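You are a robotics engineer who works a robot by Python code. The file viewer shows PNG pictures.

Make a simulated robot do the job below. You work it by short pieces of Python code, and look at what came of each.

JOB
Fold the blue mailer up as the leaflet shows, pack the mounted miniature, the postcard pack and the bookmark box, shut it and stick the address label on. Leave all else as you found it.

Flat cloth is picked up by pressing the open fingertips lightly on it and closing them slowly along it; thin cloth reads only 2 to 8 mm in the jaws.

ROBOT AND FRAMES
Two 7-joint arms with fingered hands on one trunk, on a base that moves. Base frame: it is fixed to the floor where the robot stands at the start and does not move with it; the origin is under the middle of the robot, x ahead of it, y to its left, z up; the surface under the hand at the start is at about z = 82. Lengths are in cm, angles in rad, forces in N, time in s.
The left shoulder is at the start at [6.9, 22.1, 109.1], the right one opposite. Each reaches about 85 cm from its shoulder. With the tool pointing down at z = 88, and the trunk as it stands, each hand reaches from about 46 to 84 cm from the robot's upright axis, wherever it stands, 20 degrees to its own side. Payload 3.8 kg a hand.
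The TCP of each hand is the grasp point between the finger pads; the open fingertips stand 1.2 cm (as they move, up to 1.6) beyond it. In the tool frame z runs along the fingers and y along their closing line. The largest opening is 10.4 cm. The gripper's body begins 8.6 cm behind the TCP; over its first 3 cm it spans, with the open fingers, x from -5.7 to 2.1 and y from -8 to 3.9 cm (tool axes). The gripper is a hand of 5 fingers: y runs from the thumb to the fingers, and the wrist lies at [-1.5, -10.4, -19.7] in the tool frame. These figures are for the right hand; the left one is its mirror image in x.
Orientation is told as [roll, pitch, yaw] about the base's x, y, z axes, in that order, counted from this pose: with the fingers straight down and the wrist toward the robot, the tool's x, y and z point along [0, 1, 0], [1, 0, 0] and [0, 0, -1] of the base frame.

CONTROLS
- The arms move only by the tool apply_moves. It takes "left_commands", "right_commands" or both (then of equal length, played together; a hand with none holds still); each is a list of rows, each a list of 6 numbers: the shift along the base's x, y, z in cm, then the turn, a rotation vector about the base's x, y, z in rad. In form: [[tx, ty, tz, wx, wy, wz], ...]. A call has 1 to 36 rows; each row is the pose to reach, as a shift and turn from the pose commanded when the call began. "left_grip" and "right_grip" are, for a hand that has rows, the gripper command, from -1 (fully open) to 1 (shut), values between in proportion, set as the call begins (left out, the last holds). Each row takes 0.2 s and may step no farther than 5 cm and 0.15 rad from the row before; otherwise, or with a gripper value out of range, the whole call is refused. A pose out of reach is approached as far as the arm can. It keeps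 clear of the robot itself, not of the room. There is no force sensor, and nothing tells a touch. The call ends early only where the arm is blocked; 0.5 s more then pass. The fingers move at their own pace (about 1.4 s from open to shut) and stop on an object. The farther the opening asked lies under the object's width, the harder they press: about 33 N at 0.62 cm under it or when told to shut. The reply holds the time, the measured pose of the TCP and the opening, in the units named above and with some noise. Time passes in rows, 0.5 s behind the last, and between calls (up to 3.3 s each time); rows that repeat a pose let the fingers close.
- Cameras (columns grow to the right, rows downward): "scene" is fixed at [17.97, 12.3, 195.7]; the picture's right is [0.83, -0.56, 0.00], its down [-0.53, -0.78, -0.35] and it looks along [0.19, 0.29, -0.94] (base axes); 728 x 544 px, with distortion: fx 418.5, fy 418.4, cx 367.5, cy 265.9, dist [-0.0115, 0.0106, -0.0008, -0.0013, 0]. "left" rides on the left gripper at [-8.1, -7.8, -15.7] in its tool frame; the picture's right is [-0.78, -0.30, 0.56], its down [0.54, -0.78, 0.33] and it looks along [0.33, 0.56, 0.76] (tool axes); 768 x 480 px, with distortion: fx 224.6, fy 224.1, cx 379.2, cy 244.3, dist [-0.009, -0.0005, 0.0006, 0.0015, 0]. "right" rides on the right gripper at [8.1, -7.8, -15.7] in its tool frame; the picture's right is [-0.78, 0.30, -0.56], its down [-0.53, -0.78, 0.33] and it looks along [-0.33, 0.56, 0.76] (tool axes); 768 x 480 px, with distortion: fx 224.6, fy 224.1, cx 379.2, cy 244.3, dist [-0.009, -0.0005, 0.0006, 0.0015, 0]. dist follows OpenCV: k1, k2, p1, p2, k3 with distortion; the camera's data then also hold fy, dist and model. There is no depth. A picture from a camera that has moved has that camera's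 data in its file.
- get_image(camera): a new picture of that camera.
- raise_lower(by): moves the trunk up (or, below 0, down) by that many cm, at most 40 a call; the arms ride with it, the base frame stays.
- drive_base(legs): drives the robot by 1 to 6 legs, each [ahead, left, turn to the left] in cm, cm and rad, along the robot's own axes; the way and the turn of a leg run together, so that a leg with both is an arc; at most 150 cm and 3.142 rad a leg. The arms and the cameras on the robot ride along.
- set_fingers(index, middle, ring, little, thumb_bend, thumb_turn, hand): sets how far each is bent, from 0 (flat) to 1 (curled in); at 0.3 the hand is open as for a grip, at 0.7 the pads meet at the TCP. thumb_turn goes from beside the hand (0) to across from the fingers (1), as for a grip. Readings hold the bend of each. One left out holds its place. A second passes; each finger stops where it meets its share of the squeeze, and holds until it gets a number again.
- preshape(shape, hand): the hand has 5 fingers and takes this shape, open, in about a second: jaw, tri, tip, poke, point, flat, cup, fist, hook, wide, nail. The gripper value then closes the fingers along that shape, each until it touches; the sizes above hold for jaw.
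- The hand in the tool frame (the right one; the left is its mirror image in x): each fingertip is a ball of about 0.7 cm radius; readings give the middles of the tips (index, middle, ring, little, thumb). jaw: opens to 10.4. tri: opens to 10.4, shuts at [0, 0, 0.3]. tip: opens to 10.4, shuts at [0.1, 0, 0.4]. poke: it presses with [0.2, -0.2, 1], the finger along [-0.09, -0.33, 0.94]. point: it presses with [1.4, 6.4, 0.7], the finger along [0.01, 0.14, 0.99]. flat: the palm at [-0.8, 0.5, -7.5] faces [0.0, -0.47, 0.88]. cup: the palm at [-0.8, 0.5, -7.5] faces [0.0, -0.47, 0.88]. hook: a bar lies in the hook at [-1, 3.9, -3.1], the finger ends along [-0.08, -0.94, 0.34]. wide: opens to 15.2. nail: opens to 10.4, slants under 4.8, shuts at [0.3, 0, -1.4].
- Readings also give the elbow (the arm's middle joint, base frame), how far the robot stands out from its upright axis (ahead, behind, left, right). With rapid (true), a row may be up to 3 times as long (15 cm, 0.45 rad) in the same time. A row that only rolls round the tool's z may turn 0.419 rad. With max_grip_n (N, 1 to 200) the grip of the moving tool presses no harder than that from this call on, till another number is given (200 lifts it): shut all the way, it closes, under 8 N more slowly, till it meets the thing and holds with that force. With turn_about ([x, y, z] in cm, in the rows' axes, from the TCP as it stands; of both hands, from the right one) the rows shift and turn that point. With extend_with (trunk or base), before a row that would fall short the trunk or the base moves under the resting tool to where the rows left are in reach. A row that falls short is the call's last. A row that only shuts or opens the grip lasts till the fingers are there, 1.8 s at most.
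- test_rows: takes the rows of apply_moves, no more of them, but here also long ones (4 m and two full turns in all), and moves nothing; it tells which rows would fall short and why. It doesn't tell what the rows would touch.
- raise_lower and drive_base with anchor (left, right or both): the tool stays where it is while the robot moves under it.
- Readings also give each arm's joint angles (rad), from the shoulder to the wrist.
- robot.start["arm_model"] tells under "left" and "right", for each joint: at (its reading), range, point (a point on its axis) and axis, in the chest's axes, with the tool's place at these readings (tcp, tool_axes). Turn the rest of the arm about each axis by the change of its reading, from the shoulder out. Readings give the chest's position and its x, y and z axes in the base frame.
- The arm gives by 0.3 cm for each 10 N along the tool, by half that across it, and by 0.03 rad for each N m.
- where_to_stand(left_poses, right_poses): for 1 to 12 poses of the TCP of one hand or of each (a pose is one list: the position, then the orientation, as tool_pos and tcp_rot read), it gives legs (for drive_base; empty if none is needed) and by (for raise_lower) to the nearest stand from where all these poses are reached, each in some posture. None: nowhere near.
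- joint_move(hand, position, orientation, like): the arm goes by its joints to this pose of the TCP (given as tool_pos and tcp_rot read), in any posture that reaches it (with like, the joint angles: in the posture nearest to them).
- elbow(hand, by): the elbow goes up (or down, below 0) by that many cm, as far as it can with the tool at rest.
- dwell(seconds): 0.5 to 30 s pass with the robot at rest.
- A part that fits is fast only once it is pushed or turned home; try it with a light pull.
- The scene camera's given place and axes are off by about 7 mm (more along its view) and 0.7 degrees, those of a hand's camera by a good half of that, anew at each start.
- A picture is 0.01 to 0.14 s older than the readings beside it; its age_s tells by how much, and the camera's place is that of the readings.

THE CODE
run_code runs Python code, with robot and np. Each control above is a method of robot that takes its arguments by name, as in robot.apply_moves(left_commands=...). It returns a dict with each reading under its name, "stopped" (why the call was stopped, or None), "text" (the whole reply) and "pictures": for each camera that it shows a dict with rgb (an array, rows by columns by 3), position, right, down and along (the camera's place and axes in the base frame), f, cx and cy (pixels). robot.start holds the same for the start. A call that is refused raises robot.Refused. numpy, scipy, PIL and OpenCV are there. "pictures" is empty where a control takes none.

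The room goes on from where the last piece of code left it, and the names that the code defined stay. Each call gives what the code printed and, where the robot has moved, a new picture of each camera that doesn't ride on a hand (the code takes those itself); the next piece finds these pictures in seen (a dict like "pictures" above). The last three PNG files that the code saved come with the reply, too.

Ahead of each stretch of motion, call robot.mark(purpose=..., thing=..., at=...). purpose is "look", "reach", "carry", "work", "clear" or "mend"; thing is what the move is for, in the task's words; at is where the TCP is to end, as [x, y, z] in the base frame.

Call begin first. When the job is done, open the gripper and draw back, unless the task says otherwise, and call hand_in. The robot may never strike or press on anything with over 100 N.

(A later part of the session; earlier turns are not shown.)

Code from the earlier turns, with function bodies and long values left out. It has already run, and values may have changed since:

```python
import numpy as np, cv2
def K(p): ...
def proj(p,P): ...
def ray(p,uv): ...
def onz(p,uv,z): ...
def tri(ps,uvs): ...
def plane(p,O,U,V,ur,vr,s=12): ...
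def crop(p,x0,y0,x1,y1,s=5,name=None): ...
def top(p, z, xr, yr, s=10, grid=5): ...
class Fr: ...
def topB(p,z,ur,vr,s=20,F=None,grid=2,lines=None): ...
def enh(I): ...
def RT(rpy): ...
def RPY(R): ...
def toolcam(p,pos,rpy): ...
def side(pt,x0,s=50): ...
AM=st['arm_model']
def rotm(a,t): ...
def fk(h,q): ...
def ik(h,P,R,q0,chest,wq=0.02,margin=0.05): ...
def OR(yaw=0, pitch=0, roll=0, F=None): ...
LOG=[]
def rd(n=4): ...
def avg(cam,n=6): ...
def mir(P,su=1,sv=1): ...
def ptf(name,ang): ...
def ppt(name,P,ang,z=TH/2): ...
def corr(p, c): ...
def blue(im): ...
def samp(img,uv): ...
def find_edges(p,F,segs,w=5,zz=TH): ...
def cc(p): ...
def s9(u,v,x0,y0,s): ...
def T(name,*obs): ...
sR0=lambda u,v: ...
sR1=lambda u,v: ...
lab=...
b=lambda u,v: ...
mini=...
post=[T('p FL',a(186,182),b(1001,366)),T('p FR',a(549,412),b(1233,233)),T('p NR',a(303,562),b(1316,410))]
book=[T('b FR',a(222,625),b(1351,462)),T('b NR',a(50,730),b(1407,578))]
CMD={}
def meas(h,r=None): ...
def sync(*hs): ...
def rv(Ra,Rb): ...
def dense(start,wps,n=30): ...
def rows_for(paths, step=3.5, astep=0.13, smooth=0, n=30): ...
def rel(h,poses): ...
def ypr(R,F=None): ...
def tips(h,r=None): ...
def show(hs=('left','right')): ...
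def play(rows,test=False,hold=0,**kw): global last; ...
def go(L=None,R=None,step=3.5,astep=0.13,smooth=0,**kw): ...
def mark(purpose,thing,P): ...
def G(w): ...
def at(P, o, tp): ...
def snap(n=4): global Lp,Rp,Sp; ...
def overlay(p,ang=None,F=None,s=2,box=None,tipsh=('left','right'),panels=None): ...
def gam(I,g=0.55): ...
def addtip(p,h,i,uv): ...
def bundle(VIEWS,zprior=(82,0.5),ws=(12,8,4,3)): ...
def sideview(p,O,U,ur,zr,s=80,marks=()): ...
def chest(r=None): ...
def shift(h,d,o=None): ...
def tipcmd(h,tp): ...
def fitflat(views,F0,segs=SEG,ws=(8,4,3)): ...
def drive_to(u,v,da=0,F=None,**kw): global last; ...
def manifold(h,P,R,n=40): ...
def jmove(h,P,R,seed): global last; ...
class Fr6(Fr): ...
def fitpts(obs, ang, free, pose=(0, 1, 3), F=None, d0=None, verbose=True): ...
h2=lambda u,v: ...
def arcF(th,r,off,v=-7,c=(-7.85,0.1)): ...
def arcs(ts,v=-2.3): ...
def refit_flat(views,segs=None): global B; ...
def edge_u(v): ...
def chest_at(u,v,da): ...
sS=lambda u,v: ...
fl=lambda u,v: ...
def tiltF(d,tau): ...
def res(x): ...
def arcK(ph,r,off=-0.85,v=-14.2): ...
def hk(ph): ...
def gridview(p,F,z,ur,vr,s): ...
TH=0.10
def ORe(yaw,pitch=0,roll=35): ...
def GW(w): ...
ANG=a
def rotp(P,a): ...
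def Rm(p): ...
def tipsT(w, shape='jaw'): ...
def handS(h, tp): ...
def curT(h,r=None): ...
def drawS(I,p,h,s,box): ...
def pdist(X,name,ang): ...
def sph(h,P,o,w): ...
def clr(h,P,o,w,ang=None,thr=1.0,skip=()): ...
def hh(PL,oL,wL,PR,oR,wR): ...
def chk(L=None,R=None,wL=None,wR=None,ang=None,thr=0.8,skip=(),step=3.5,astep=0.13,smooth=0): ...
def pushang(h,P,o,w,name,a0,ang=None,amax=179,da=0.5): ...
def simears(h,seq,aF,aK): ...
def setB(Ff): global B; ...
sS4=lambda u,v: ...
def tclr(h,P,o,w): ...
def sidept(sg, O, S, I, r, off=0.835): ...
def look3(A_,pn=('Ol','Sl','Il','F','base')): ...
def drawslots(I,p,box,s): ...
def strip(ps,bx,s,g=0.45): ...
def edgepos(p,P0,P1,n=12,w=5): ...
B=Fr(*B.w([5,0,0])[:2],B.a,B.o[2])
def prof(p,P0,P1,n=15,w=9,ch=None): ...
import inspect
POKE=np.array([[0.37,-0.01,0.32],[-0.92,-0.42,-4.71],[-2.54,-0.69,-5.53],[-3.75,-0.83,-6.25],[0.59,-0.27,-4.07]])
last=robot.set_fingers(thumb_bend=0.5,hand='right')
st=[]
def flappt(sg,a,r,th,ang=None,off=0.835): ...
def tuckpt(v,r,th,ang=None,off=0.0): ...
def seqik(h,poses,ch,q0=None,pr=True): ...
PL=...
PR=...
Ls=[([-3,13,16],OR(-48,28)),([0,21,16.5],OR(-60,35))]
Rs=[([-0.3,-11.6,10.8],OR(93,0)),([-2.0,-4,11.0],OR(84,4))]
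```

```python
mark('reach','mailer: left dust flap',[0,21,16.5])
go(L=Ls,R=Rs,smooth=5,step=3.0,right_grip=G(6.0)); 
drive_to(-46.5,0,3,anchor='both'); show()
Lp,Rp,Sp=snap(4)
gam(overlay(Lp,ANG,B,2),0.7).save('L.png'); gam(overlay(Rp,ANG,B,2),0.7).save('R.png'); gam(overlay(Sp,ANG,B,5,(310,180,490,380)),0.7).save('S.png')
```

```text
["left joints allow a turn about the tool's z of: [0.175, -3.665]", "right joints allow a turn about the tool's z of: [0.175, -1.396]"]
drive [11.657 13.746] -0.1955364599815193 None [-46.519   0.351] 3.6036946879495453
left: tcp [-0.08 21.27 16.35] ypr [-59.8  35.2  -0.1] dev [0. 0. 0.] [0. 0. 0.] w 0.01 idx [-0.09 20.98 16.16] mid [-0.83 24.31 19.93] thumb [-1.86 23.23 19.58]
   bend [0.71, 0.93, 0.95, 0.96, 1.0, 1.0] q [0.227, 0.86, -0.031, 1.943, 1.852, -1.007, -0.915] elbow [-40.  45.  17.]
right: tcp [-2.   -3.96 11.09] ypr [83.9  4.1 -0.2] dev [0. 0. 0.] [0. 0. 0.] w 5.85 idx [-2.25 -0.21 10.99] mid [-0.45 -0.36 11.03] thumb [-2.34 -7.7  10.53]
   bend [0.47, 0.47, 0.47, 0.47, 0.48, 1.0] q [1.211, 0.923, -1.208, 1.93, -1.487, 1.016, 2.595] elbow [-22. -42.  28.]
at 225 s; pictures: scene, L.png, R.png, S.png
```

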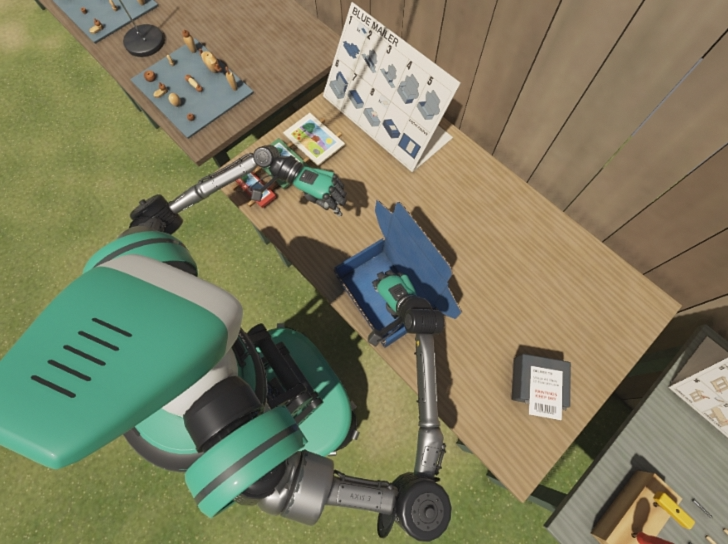

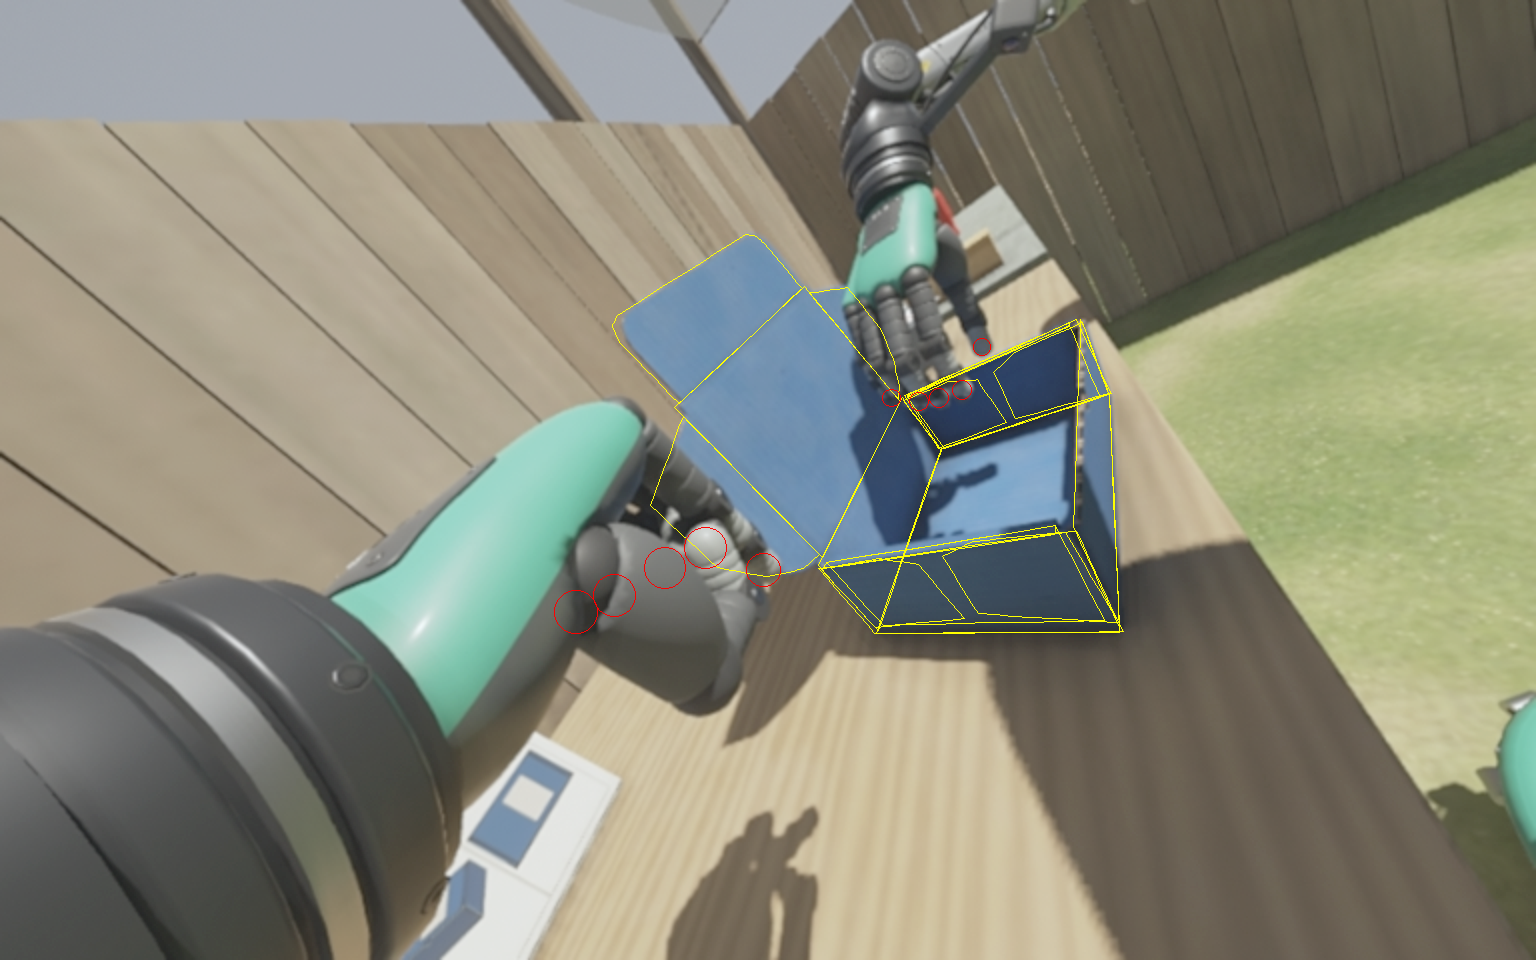

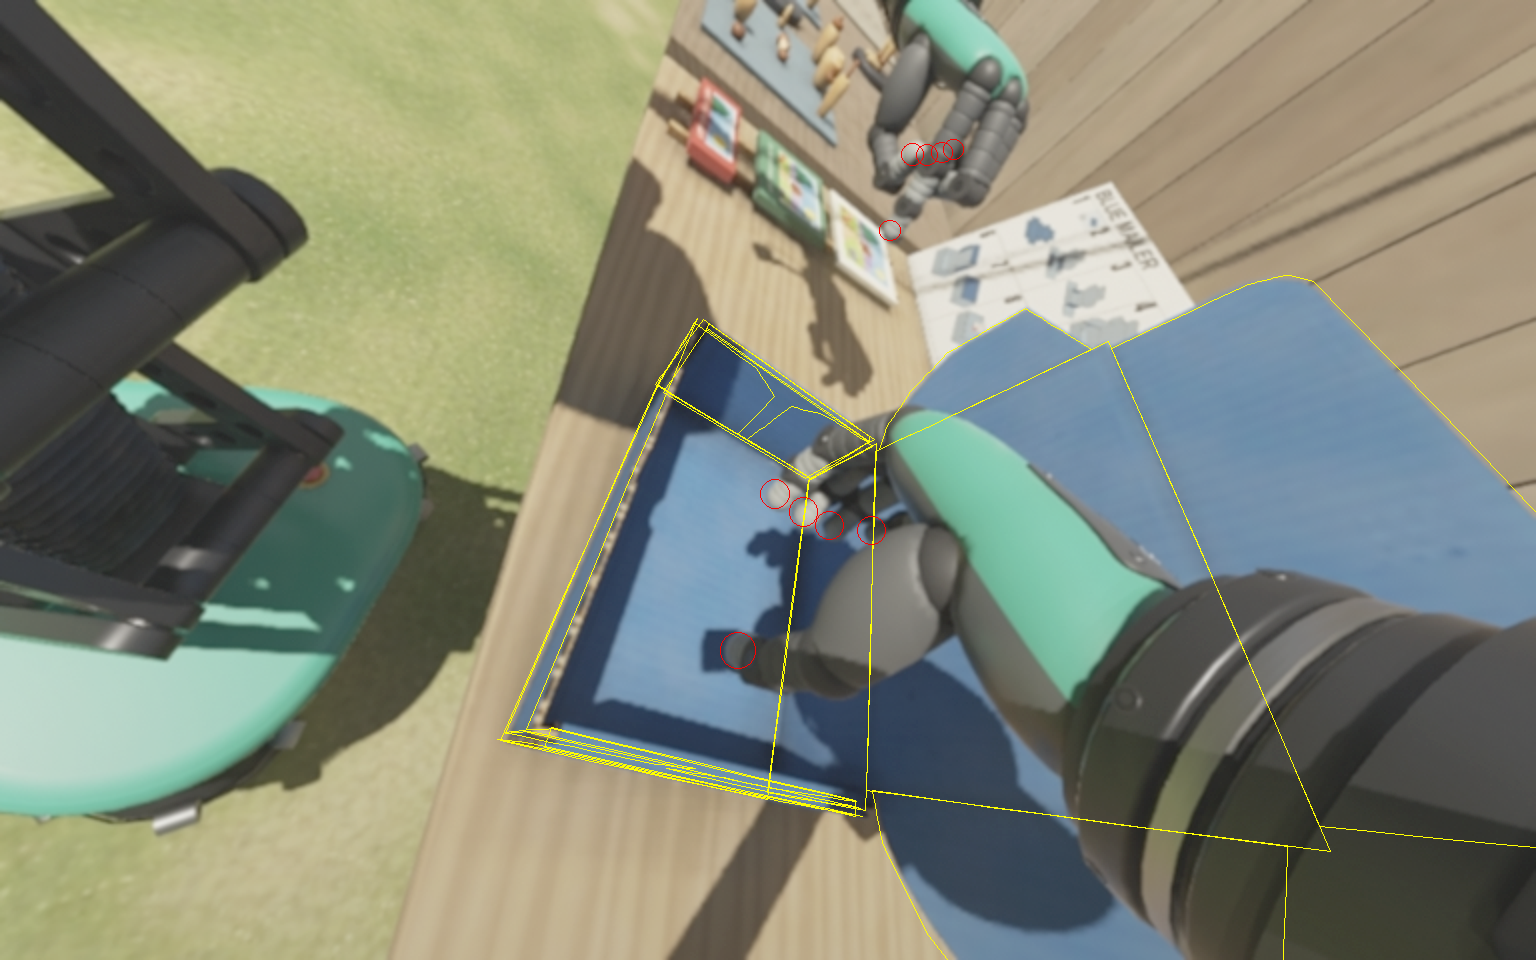

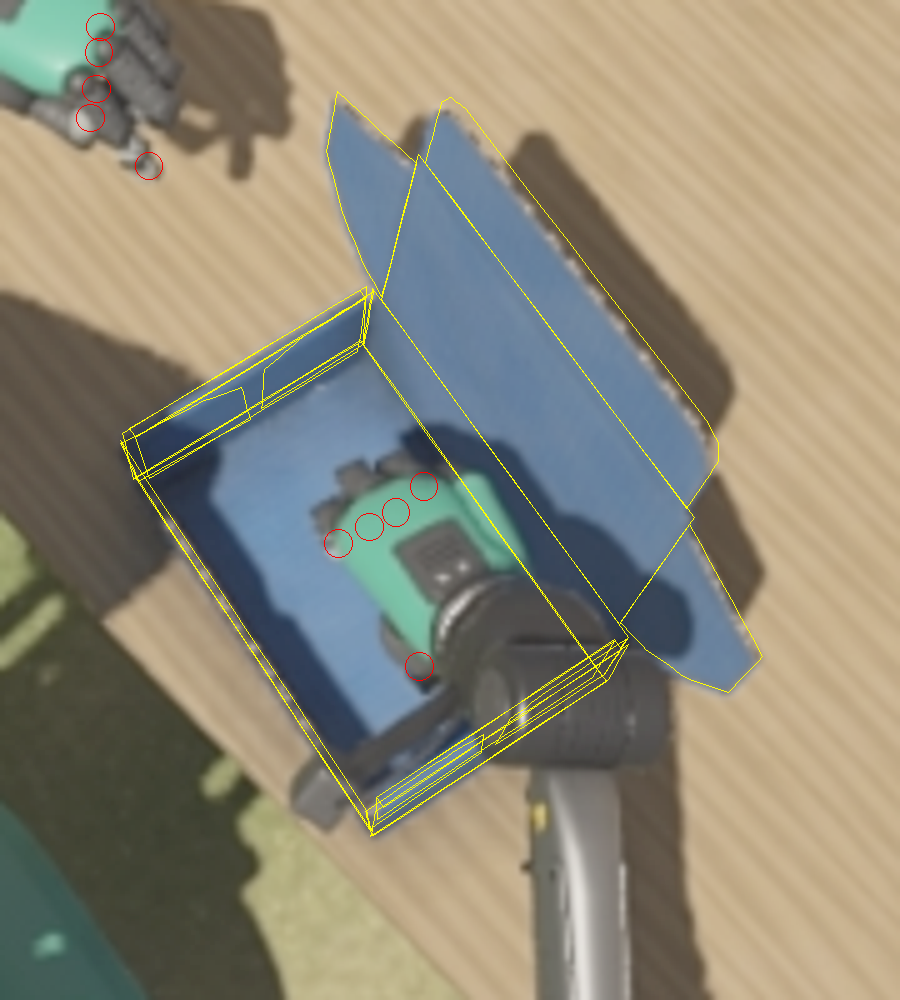

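```python
ANG.update(F=89,K=87.5,L=-3)
tpL=np.array([-0.3,0.05,0.3]); tpR=np.array([0.3,0.05,0.3])
def swo(sg,th): return OR(-sg*(97-17*th/100),38,0)
for th in (0,15,30,45,60,80,100):
    P,o=at(flappt(1,7.8,5.3,th),swo(1,th),tpL)
    print(th,np.round(P,1),pushang('left',P,o,POKE,'Dl',th-12),clr('left',P,o,POKE,dict(ANG,Dl=th),1.5), 'flexed:',pushang('left',P,o,POKE,'Dl',th-30,dict(ANG,L=10*np.cos(np.radians(th))*min(1,th/25)-3)))
Ppin=np.array([-1.0,3.5,1.35]); oRp=OR(84,6,0)
for Lq in (-3,8,15): print(Lq,clr('right',Ppin,oRp,curT('right'),dict(ANG,L=Lq,Dl=100),1.5))
P0,o0=at(flappt(1,7.8,5.3,-8),swo(1,0),tpL)
Ls=[(P0+[-4.0,5.5,0.3],OR(-80,37)),(P0+[0.0,4.0,0],OR(-95,38)),(P0,o0)]
Rs=[([-1.5,0.5,7],oRp),(Ppin+[0,0,1.0],oRp),(Ppin+[0,0,-0.9],oRp)]
chk(L=Ls,R=Rs,wL=POKE,thr=1.0)
go(L=Ls,R=Rs,test=True);
```

```text
0 [10.  16.5 15.5] (12.5, ('idx', array([27.4, 16. ]))) ['Dl:idx -0.92'] flexed: (12.5, ('idx', array([27.4, 16. ])))
15 [ 8.6 16.6 15.7] (27.0, ('idx', array([27.4, 16.2]))) ['Dl:idx -0.91'] flexed: (14.0, ('idx', array([27.5, 16. ])))
30 [ 7.2 16.3 15.8] (41.5, ('idx', array([27.4, 16.5]))) ['Dl:idx -0.92'] flexed: (23.5, ('idx', array([27.7, 15.8])))
45 [ 6.  15.6 15.9] (55.0, ('idx', array([27.4, 16.7]))) ['Dl:idx -0.98'] flexed: (44.0, ('idx', array([27.8, 15.7])))
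60 [ 5.  14.7 16. ] (68.5, ('idx', array([27.4, 16.8]))) ['Dl:idx -0.86'] flexed: (64.0, ('idx', array([27.8, 15.9])))
80 [ 4.1 13.  16.1] (86.5, ('idx', array([24.8, 16.5]))) ['Dl:idx -0.65'] flexed: (86.5, ('idx', array([25. , 16.2])))
100 [ 3.7 11.2 16.1] (105.5, ('idx', array([24.8, 16.7]))) ['Dl:idx -0.51'] flexed: (104.5, ('idx', array([24.7, 17. ])))
-3 ['base:THUMBtip -0.22', 'z:THUMBtip 0.07']
8 ['base:THUMBtip -0.22', 'z:THUMBtip 0.07']
15 ['base:THUMBtip -0.22', 'z:THUMBtip 0.07']
 0 L[ 2.4 21.5 16.1]  []  R[-1.8 -2.4  9.6]  []   
 1 L[ 4.8 21.7 15.9]  []  R[-1.6 -0.7  8.1]  []   
 2 L[ 7.2 21.7 15.7]  []  R[-1.4  0.8  6.5]  []   
 3 L[ 9.1 21.  15.6]  []  R[-1.2  2.3  4.2]  []   
 4 L[10.7 19.8 15.5]  ['Dl:idx 0.88']  R[-1.   3.5  2.1]  ['base:THUMBtip 0.51']   
 5 L[10.7 16.4 15.5]  ['Dl:idx -0.33']  R[-1.   3.5  0.5]  ['base:THUMBtip -0.55', 'z:THUMBtip -0.83']   
left [ 1.22  0.33 -0.53  0.57  1.92 -1.77 -1.6 ]
right [ 0.99  0.64 -1.2   1.69 -1.72  0.9   2.55]
6 rows: every row is in reach
left fingertips at the last pose, as now bent (base frame): [[49.9, 54.2, 97.4], [51.4, 57.5, 101.1], [53.1, 58.0, 101.5], [54.4, 58.3, 101.8], [49.9, 57.2, 100.6]]
right fingertips at the last pose, as now bent (base frame): [[38.0, 45.5, 82.5], [39.7, 45.3, 82.6], [41.3, 45.1, 82.9], [42.9, 45.1, 84.2], [37.7, 38.0, 81.9]]
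at 225 s; pictures: scene
```

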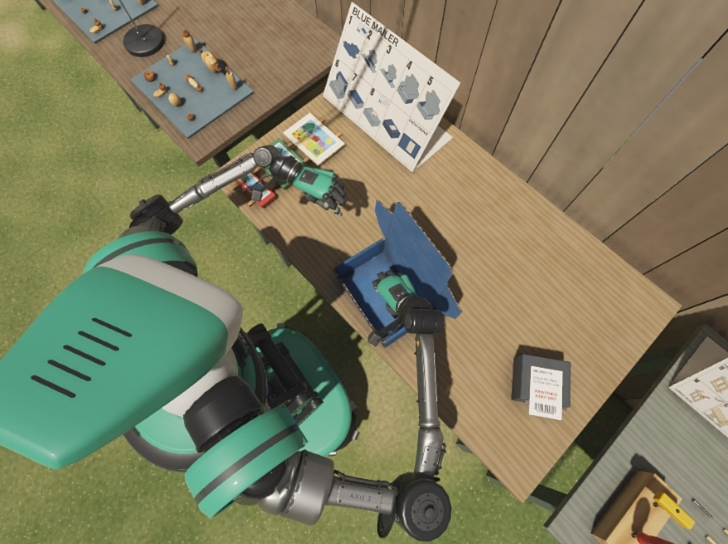

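```python
def swo(sg,th): return OR(-sg*(86-12*th/100),60,0)
for th in (-10,0,15,30,45,60,80,100):
    P,o=at(flappt(1,7.2,5.2,th),swo(1,th),tpL)
    print(th,np.round(P,1),pushang('left',P,o,POKE,'Dl',th-12),clr('left',P,o,POKE,dict(ANG,Dl=th),1.5), 'flexed:',pushang('left',P,o,POKE,'Dl',th-30,dict(ANG,L=10*np.cos(np.radians(th))*min(1,max(0,th)/25)-3)))
oRp=OR(84,0,-6)
P0,o0=at(flappt(1,7.2,5.2,-14),swo(1,0),tpL)
Ls=[(P0+[-4.5,5.5,0.6],OR(-75,50)),(P0+[0.0,3.8,0],OR(-85,59)),(P0,o0)]
Rs=[([-1.5,0.5,7],OR(84,2,-3)),(Ppin+[0,0,1.0],oRp),(Ppin+[0,0,-0.9],oRp)]
chk(L=Ls,R=Rs,wL=POKE,thr=1.0)
go(L=Ls,R=Rs,test=True);
```

```text
-10 [10.8 16.3 14.8] (2.0, ('idx', array([26.6, 17.3]))) ['Dl:idx -0.89'] flexed: (-40, None)
0 [ 9.9 16.6 14.8] (10.0, ('idx', array([26.6, 17.5]))) ['Dl:idx -0.88'] flexed: (-30, None)
15 [ 8.5 16.6 15. ] (22.0, ('idx', array([26.6, 17.7]))) ['Dl:idx -0.72'] flexed: (12.0, ('idx', array([26.7, 17.5])))
30 [ 7.2 16.3 15.1] (33.5, ('idx', array([25.8, 17.4]))) ['Dl:idx -0.38'] flexed: (20.5, ('idx', array([24.5, 16.1])))
45 [ 5.9 15.6 15.2] (47.5, ('idx', array([24.3, 16.6]))) ['Dl:idx -0.23'] flexed: (38.5, ('idx', array([24.7, 16. ])))
60 [ 4.9 14.7 15.3] (61.5, ('idx', array([24.3, 16.7]))) ['Dl:idx -0.13'] flexed: (57.0, ('idx', array([24.6, 16.1])))
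80 [ 4.  13.1 15.4] (80.5, ('IDXtip', array([22.5, 16.3]))) ['Dl:IDXtip -0.02'] flexed: (80.0, ('IDXtip', array([22.6, 16.1])))
100 [ 3.7 11.3 15.4] (100.0, ('IDXtip', array([22.5, 16.3]))) ['Dl:IDXtip 0.00'] flexed: (100.0, ('IDXtip', array([22.3, 16.5])))
 0 L[ 2.2 21.4 16. ]  []  R[-1.8 -2.5  9.7]  []   
 1 L[ 4.4 21.6 15.7]  []  R[-1.7 -1.   8.3]  []   
 2 L[ 6.7 21.7 15.3]  []  R[-1.5  0.5  6.9]  []   
 3 L[ 9.1 20.8 15. ]  []  R[-1.2  2.1  4.5]  []   
 4 L[11.1 19.5 14.7]  []  R[-1.   3.5  2.1]  ['base:IDXtip 0.81']   
 5 L[11.1 16.2 14.7]  ['Dl:idx 0.10']  R[-1.   3.5  0.5]  ['base:IDXtip -0.81', 'z:IDXtip -0.58']   
left [ 0.98  0.27 -0.15  0.64  1.98 -1.7  -1.61]
right [ 0.73  0.48 -0.89  1.76 -2.11  1.18  2.57]
6 rows: every row is in reach
left fingertips at the last pose, as now bent (base frame): [[50.3, 53.9, 96.8], [51.2, 58.5, 98.9], [52.7, 59.5, 99.0], [53.9, 60.1, 99.1], [49.7, 57.9, 98.6]]
right fingertips at the last pose, as now bent (base frame): [[38.0, 45.5, 82.1], [39.7, 45.3, 82.4], [41.2, 45.1, 82.8], [42.7, 45.2, 84.2], [37.7, 38.0, 82.2]]
at 225 s; pictures: scene
```

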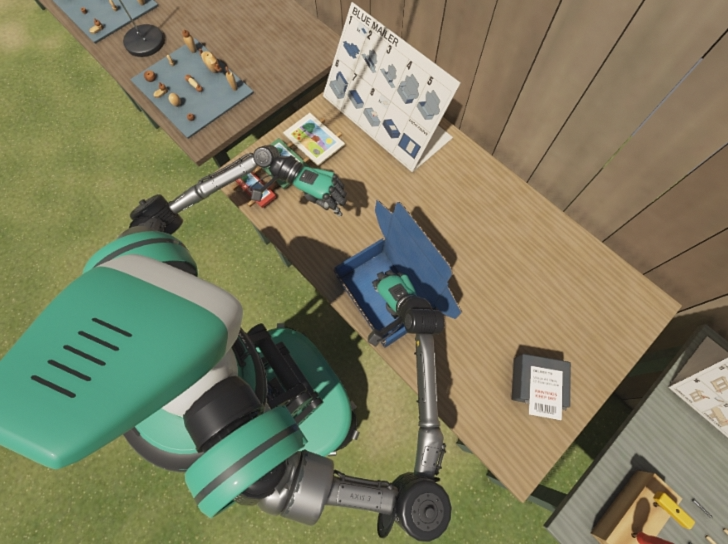

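```python
def swo(sg,th): return OR(-sg*(85-11*max(th,0)/100),67,0)
SA,SR=6.2,5.0
for th in (-14,0,15,30,45,60,80,100):
    P,o=at(flappt(1,SA,SR,th),swo(1,th),tpL)
    print(th,np.round(P,1),pushang('left',P,o,POKE,'Dl',th-12),clr('left',P,o,POKE,dict(ANG,Dl=th),1.5), 'flexed:',pushang('left',P,o,POKE,'Dl',th-30,dict(ANG,L=12*np.cos(np.radians(th))*min(1,max(0,th)/25)-3)))
P0,o0=at(flappt(1,SA,SR,-15),swo(1,0),tpL)
Ls=[(P0+[-4.5,5.5,1.0],OR(-75,54)),(P0+[0.0,3.8,0],OR(-84,66)),(P0,o0)]
Rs=[([-1.5,0.5,7],OR(84,2,-3)),(Ppin+[0,0,1.0],oRp),(Ppin+[0,0,-0.85],oRp)]
r=go(L=Ls,R=Rs,test=True)
if 'every row' in r['text']:
    mark('reach','mailer: left dust flap',P0)
    go(L=Ls,R=Rs,step=[3.5,3,1.6]); show()
    Lp,Rp,Sp=snap(3)
    gam(overlay(Lp,ANG,B,2),0.7).save('L.png'); gam(overlay(Sp,ANG,B,5,(310,160,490,360)),0.7).save('S.png')
```

```text
-14 [11.  16.  13.7] (0.0, ('idx', array([25.4, 17.5]))) ['Dl:idx -0.88'] flexed: (-44, None)
0 [ 9.8 16.4 13.8] (10.0, ('idx', array([25.4, 17.8]))) ['Dl:idx -0.92'] flexed: (-30, None)
15 [ 8.5 16.4 13.9] (20.5, ('idx', array([24.7, 17.5]))) ['Dl:idx -0.59'] flexed: (11.0, ('idx', array([25.5, 17.8])))
30 [ 7.2 16.1 14.1] (33.0, ('idx', array([23.3, 16.6]))) ['Dl:idx -0.24'] flexed: (18.5, ('IDXtip', array([21.7, 15.8])))
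45 [ 6.  15.5 14.2] (46.5, ('idx', array([23.2, 16.6]))) ['Dl:idx -0.11'] flexed: (37.5, ('IDXtip', array([21.9, 15.6])))
60 [ 5.  14.6 14.3] (60.5, ('IDXtip', array([21.5, 16.1]))) ['Dl:IDXtip -0.04'] flexed: (56.5, ('IDXtip', array([21.9, 15.6])))
80 [ 4.1 13.1 14.3] (80.5, ('IDXtip', array([21.5, 16.1]))) ['Dl:IDXtip -0.02'] flexed: (80.0, ('IDXtip', array([21.7, 15.9])))
100 [ 3.8 11.4 14.4] (100.5, ('IDXtip', array([21.5, 16.1]))) ['Dl:IDXtip -0.00'] flexed: (100.0, ('IDXtip', array([21.3, 16.3])))
7 rows: every row is in reach
left fingertips at the last pose, as now bent (base frame): [[50.2, 53.7, 95.8], [51.0, 58.6, 97.3], [52.6, 59.5, 97.3], [53.7, 60.2, 97.4], [49.6, 57.9, 97.1]]
right fingertips at the last pose, as now bent (base frame): [[38.0, 45.5, 82.1], [39.7, 45.3, 82.4], [41.2, 45.1, 82.9], [42.7, 45.2, 84.2], [37.7, 38.0, 82.3]]
["left joints allow a turn about the tool's z of: [0.0, -4.014]", "right joints allow a turn about the tool's z of: [0.175, -6.109]"]
left: tcp [11.14 15.96 13.71] ypr [-85.   66.8  -0.1] dev [ 0.1  -0.02  0.03] [ 0.003  0.001 -0.002] w 0.01 idx [11.   15.65 13.68] mid [11.63 20.46 15.18] thumb [10.25 19.8  15.1 ]
   bend [0.71, 0.93, 0.95, 0.96, 1.0, 1.0] q [1.047, 0.257, -0.229, 0.414, 2.128, -1.74, -1.756] elbow [-20.  31.  22.]
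right: tcp [-0.81  3.61  1.42] ypr [84.   0.5 -6.2] dev [0.19 0.11 0.92] [ 0.009 -0.004  0.001] w 5.9 idx [-1.01  7.29  1.  ] mid [0.76 7.2  1.25] thumb [-1.11 -0.16  1.01]
   bend [0.48, 0.47, 0.47, 0.47, 0.47, 1.0] q [1.14, 0.646, -1.365, 1.763, -1.864, 0.878, 2.724] elbow [-19. -35.  24.]
at 228 s; pictures: scene, L.png, S.png
```

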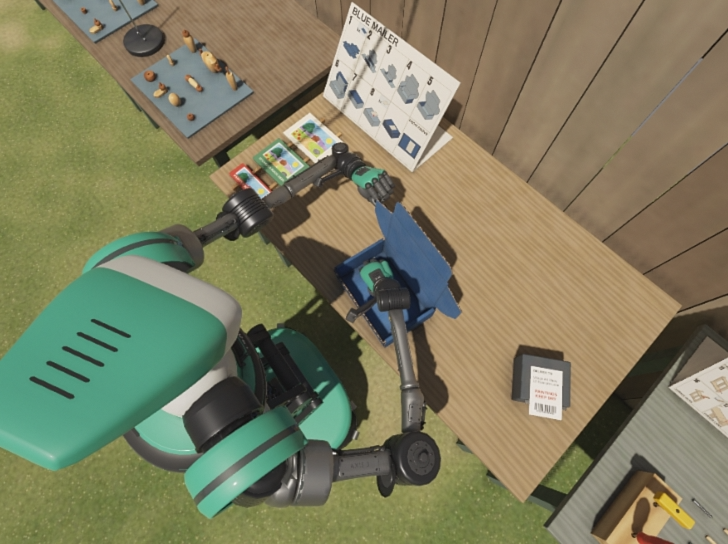

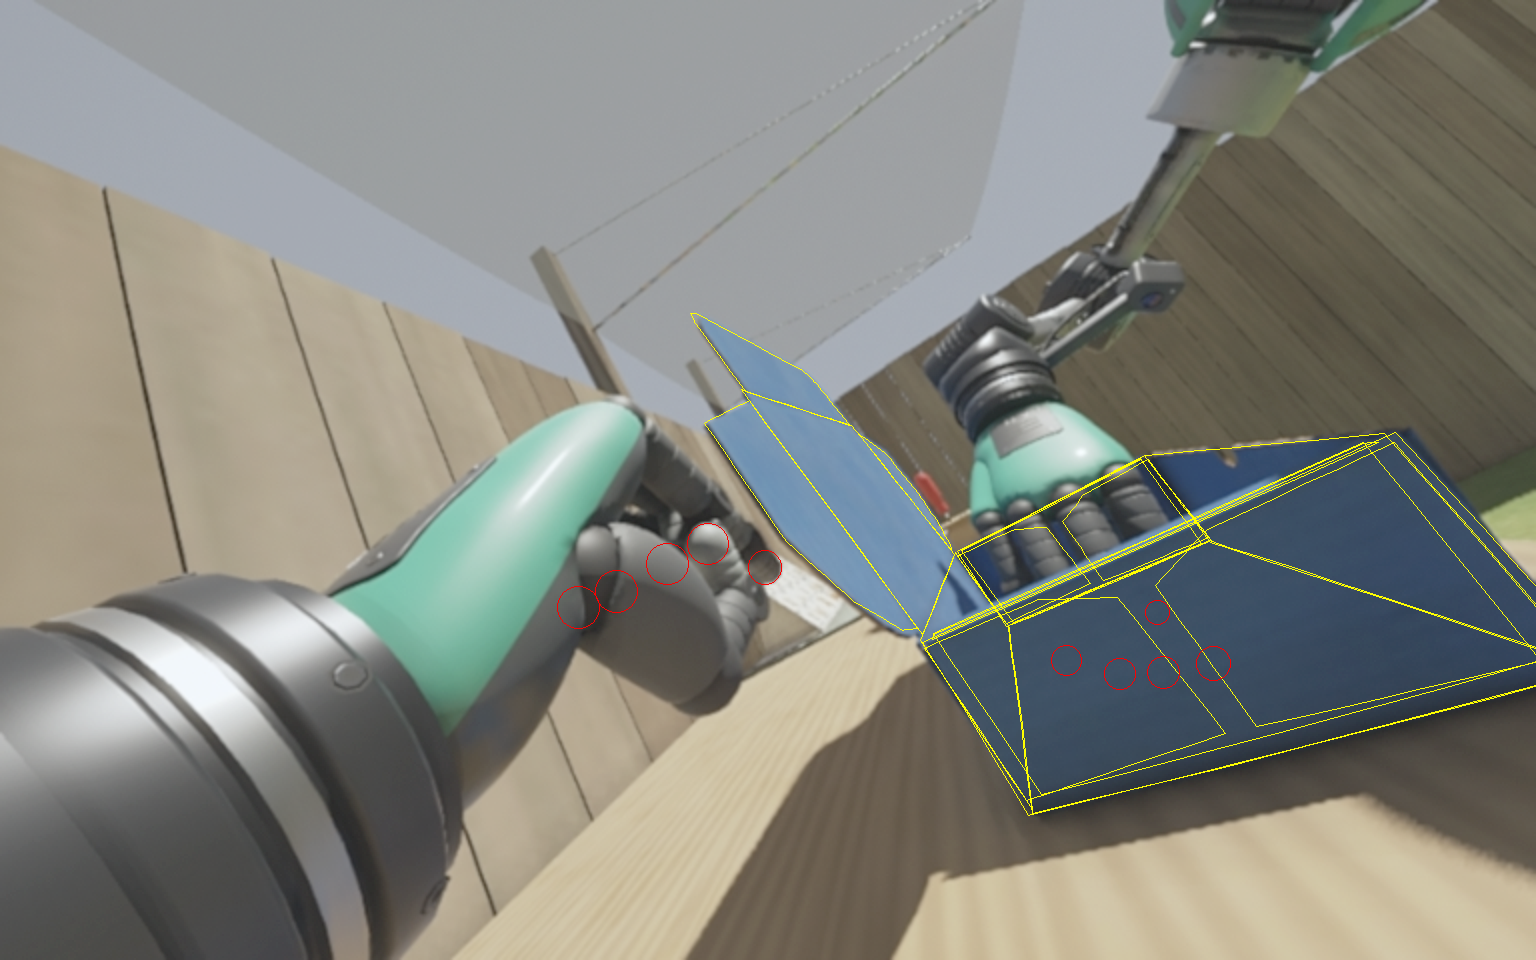

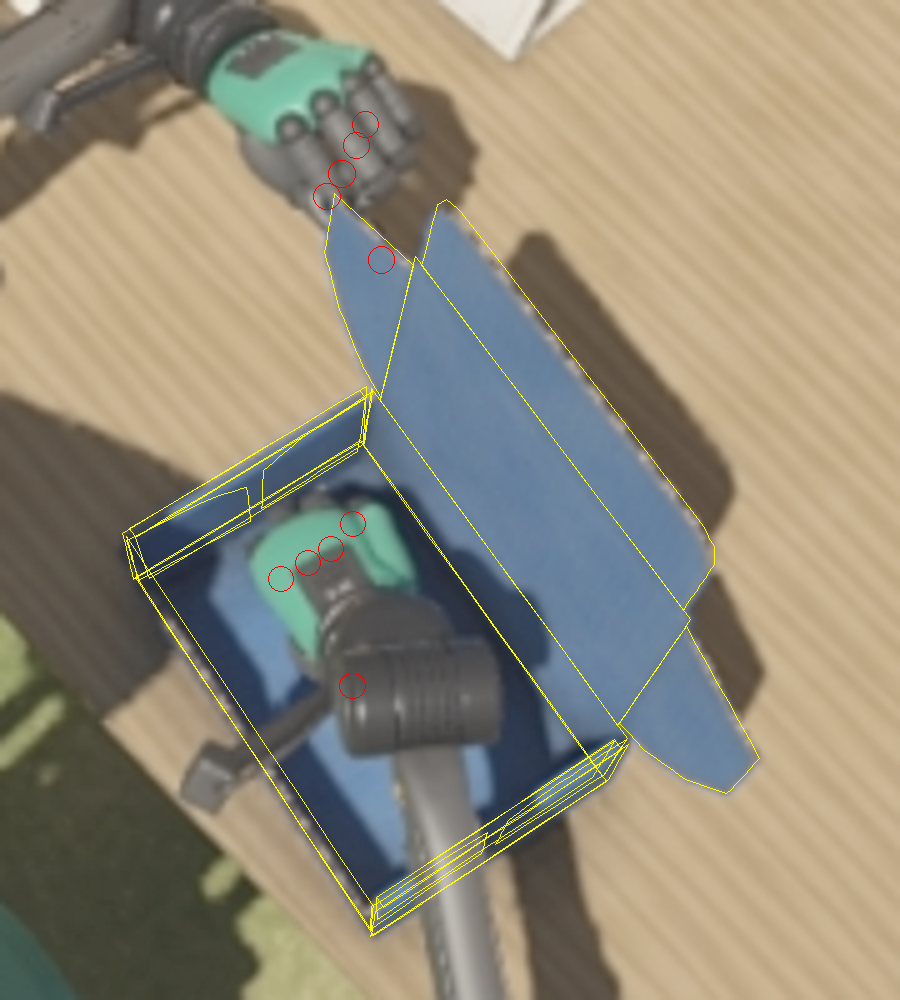

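```python
mark('work','mailer: left dust flap',flappt(1,SA,SR,100))
go(L=[at(flappt(1,SA,SR-0.15,th),swo(1,th),tpL) for th in (0,15,30,45,60)],step=0.8); show()
Lp,Rp,Sp=snap(3)
gam(overlay(Lp,dict(ANG,Dl=56,L=4),B,3,(280,120,700,420),panels=['L','Dl','T','Dr','Ol','K']),0.7).save('L.png'); gam(overlay(Sp,dict(ANG,Dl=56,L=4),B,5,(310,160,490,360),panels=['L','Dl','T','Dr','Ol','Or','F']),0.7).save('S.png')
```

```text
["left joints allow a turn about the tool's z of: [1.571, -1.222]"]
left: tcp [ 5.13 14.9  14.1 ] ypr [-77.9  67.   -0.4] dev [-0.02  0.35 -0.15] [-0.     0.003  0.003] w 0.01 idx [ 4.95 14.64 13.82] mid [ 5.08 19.43 15.55] thumb [ 3.79 18.61 15.48]
   bend [0.71, 0.93, 0.95, 0.96, 1.0, 1.0] q [0.527, 0.375, -0.129, 1.255, 2.199, -1.41, -1.522] elbow [-31.  34.  12.]
right: tcp [-1.04  3.9   1.31] ypr [84.2  0.7 -6.2] dev [-0.04  0.4   0.81] [ 0.012 -0.006  0.004] w 4.98 idx [-1.07  7.58  0.92] mid [0.46 7.19 1.06] thumb [-1.26  1.38  1.08]
   bend [0.48, 0.49, 0.47, 0.47, 0.55, 1.0] q [1.138, 0.641, -1.365, 1.761, -1.864, 0.873, 2.726] elbow [-19. -35.  24.]
at 230 s; pictures: scene, L.png, S.png
```

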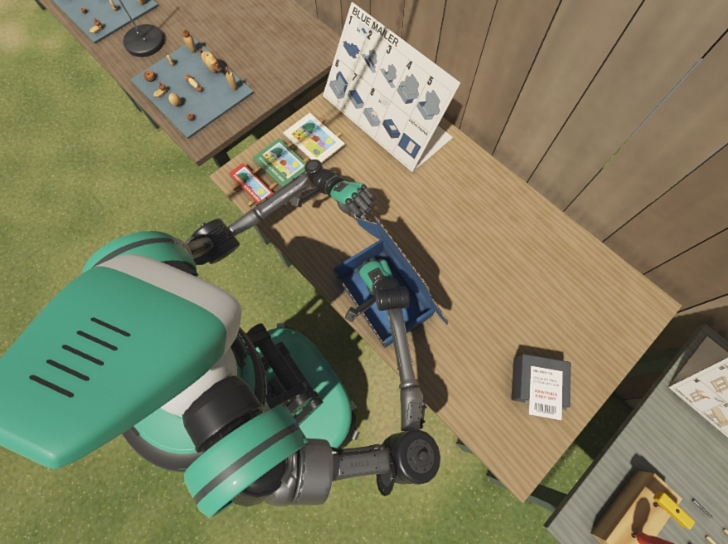

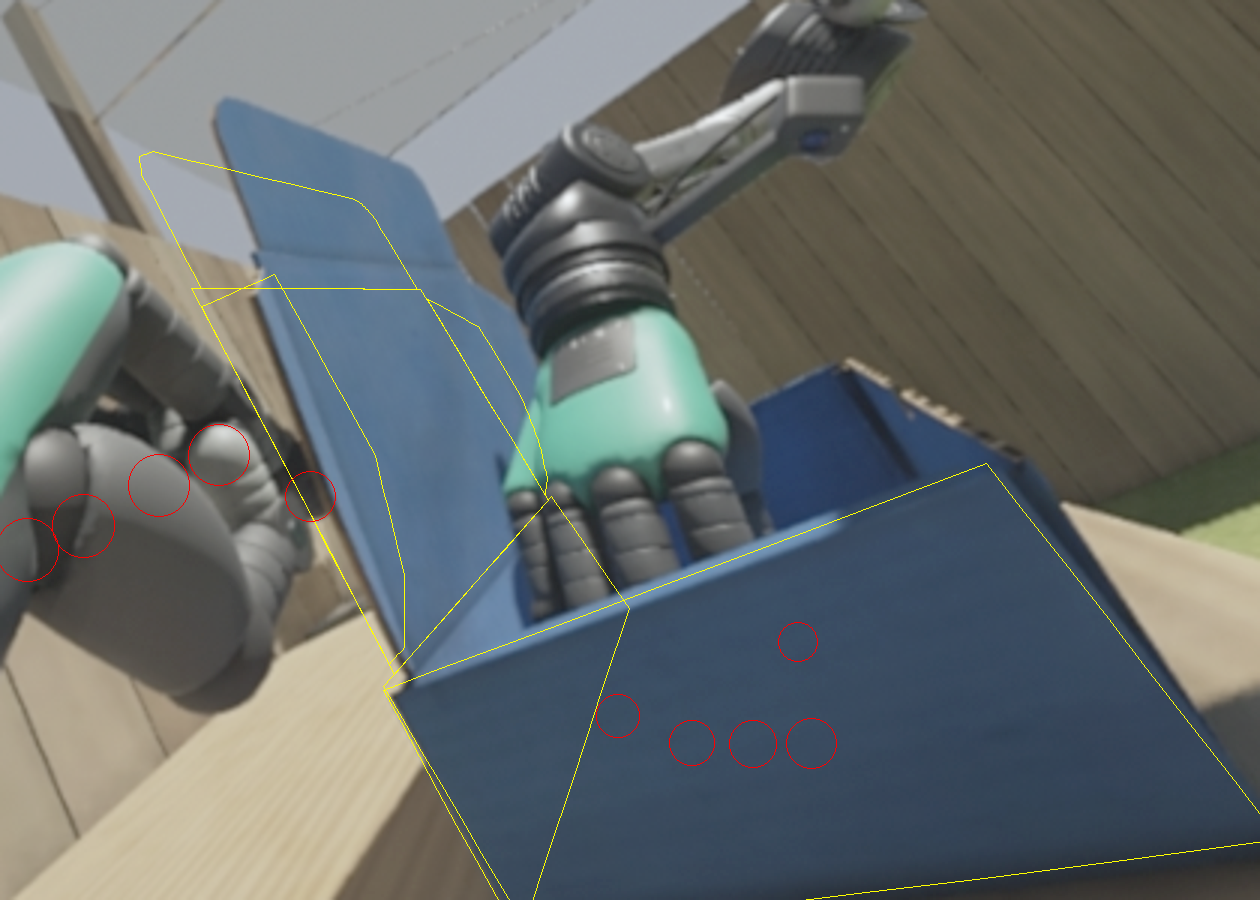

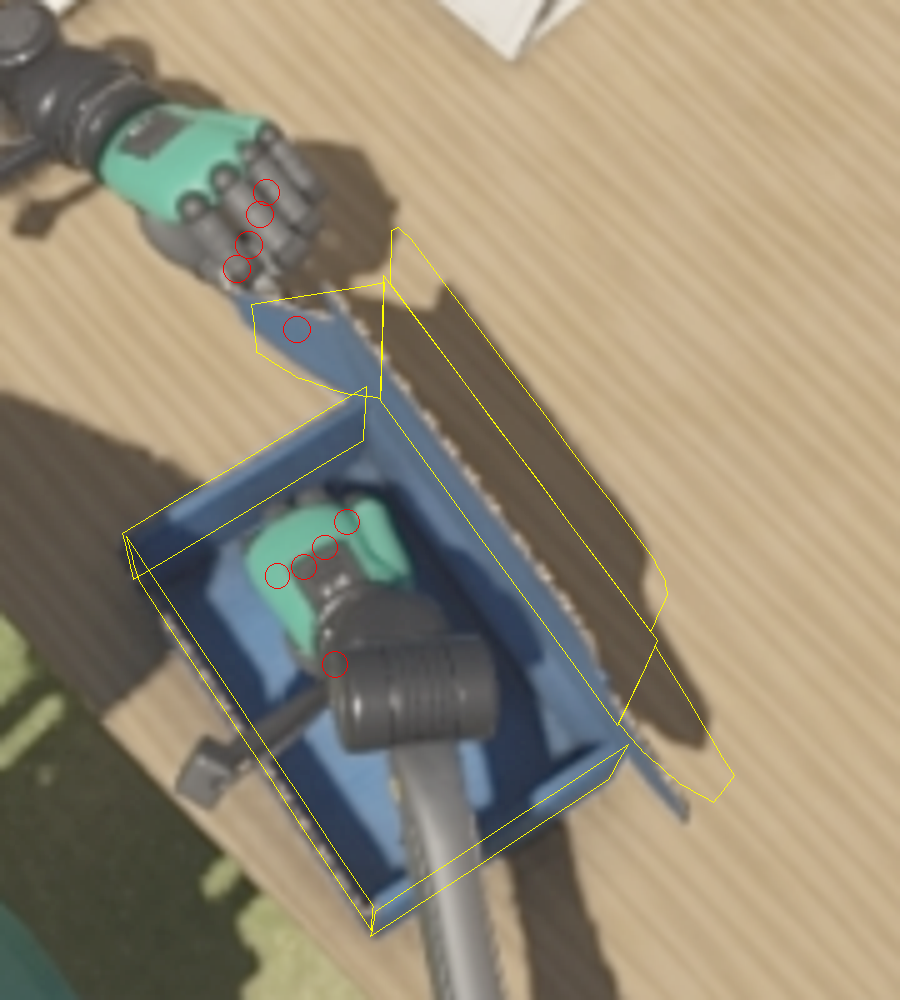

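```python
obs=[(Sp,'Dl',(27.4,17.6),s9(230,297,310,160,5)),(Sp,'Dr',(27.4,-17.6),s9(688,820,310,160,5)),(Lp,'T',(37.05,10.05),s9(222,100,280,120,3)),(Lp,'L',(30.6,11.05),s9(255,255,280,120,3)),(Lp,'L',(30.6,-11.05),s9(468,275,280,120,3)),(Lp,'L',(15.35,11.05),s9(410,675,280,120,3))]
_,a1=fitpts(obs,dict(ANG,L=10,Dl=35),['K','L','Dl'],pose=())
Rq,t=ptf('Dl',a1); print((B.l(tips('left')[0])-t)@Rq)
print(clr('right',B.l(meas('right')[0]),meas('right')[1],curT('right'),a1,2.5))
gam(overlay(Rp,a1,B,2,panels=['L','Dl','T','Dr','Ol','K','F']),0.7).save('R.png');gam(overlay(Sp,a1,B,5,(310,160,490,360),panels=['L','Dl','T','Dr','Ol','Or','F']),0.7).save('S.png')
```

```text
pose [0. 0. 0. 0. 0. 0.] {'K': 87.2, 'L': 16.6, 'Dl': 34.1} res [-1.6 -0.5  0.1 -2.6 -1.8 -5.1 -0.6 -3.3 -1.1 -3.3 -5.4 -0. ]
[22.107 14.918 -0.642]
['base:IDXtip 0.04', 'Fel:idx 1.35', 'Kel:ring 1.80', 'Ol:idx 2.11', 'Sl:ring 2.39', 'Il:idx 1.49', 'z:IDXtip 0.32']
at 230 s; pictures: R.png, S.png
```

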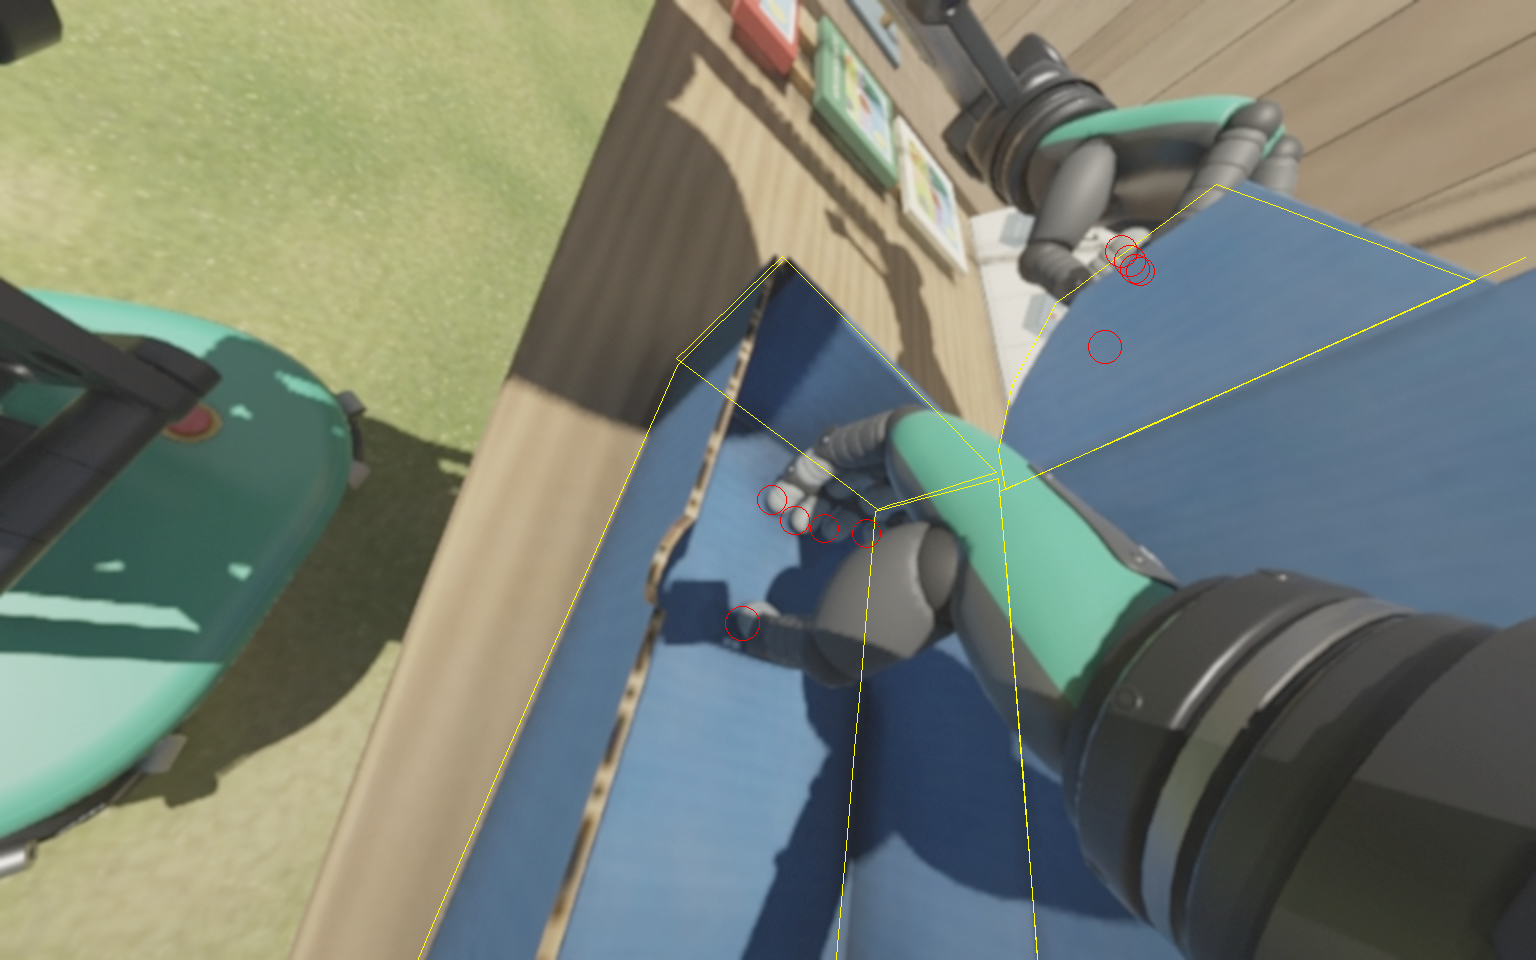

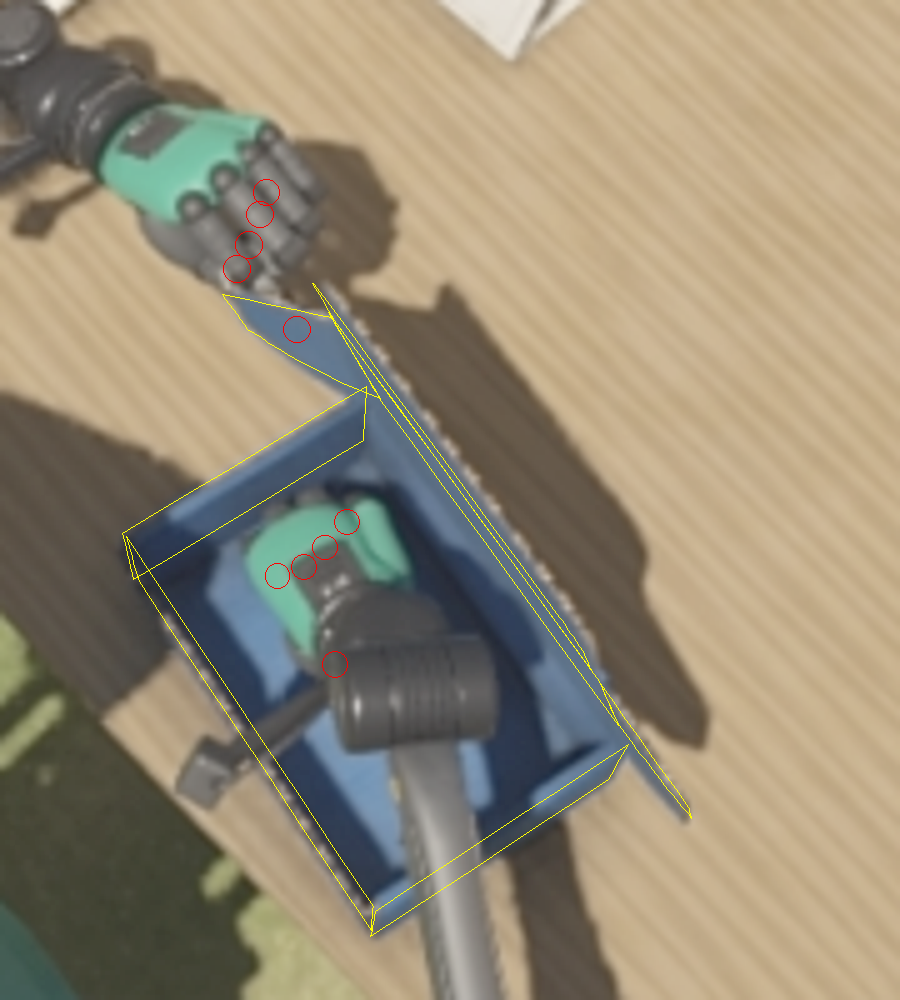

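```python
go(L=[at(p,swo(1,th),tpL) for p,th in [([4.0,13.3,14.0],75),([3.3,12.1,14.0],88),([3.1,11.0,14.0],100)]],step=0.7); show()
Lp,Rp,Sp=snap(3)
an=dict(ANG,Dl=98,L=8)
gam(overlay(Rp,an,B,2,panels=['L','Dl','T','Dr','Ol','K','F']),0.7).save('R.png');gam(overlay(Sp,an,B,5,(310,160,490,360),panels=['L','Dl','T','Dr','Ol','Or','F']),0.7).save('S.png')
gam(overlay(Lp,an,B,3,(280,120,700,420),panels=['L','Dl','T','Dr','Ol','K']),0.7).save('L.png')
```

```text
["left joints allow a turn about the tool's z of: [1.92, -1.047]"]
left: tcp [ 3.27 11.6  14.1 ] ypr [-74.5  67.    0.7] dev [-0.04  0.24  0.03] [ 0.002 -0.004  0.001] w 0.01 idx [ 3.09 11.32 14.1 ] mid [ 2.87 16.11 15.56] thumb [ 1.64 15.2  15.47]
   bend [0.71, 0.93, 0.95, 0.96, 1.0, 1.0] q [0.382, 0.361, -0.134, 1.468, 2.171, -1.243, -1.515] elbow [-34.  33.  10.]
right: tcp [-0.94  3.93  1.42] ypr [84.1  0.3 -6.1] dev [0.06 0.43 0.92] [ 0.005 -0.003  0.002] w 5.31 idx [-1.22  7.36  1.13] mid [0.55 7.54 1.27] thumb [-1.1   0.92  1.07]
   bend [0.49, 0.47, 0.47, 0.47, 0.52, 1.0] q [1.14, 0.639, -1.367, 1.759, -1.866, 0.88, 2.73] elbow [-18. -35.  24.]
at 231 s; pictures: scene, R.png, S.png, L.png
```

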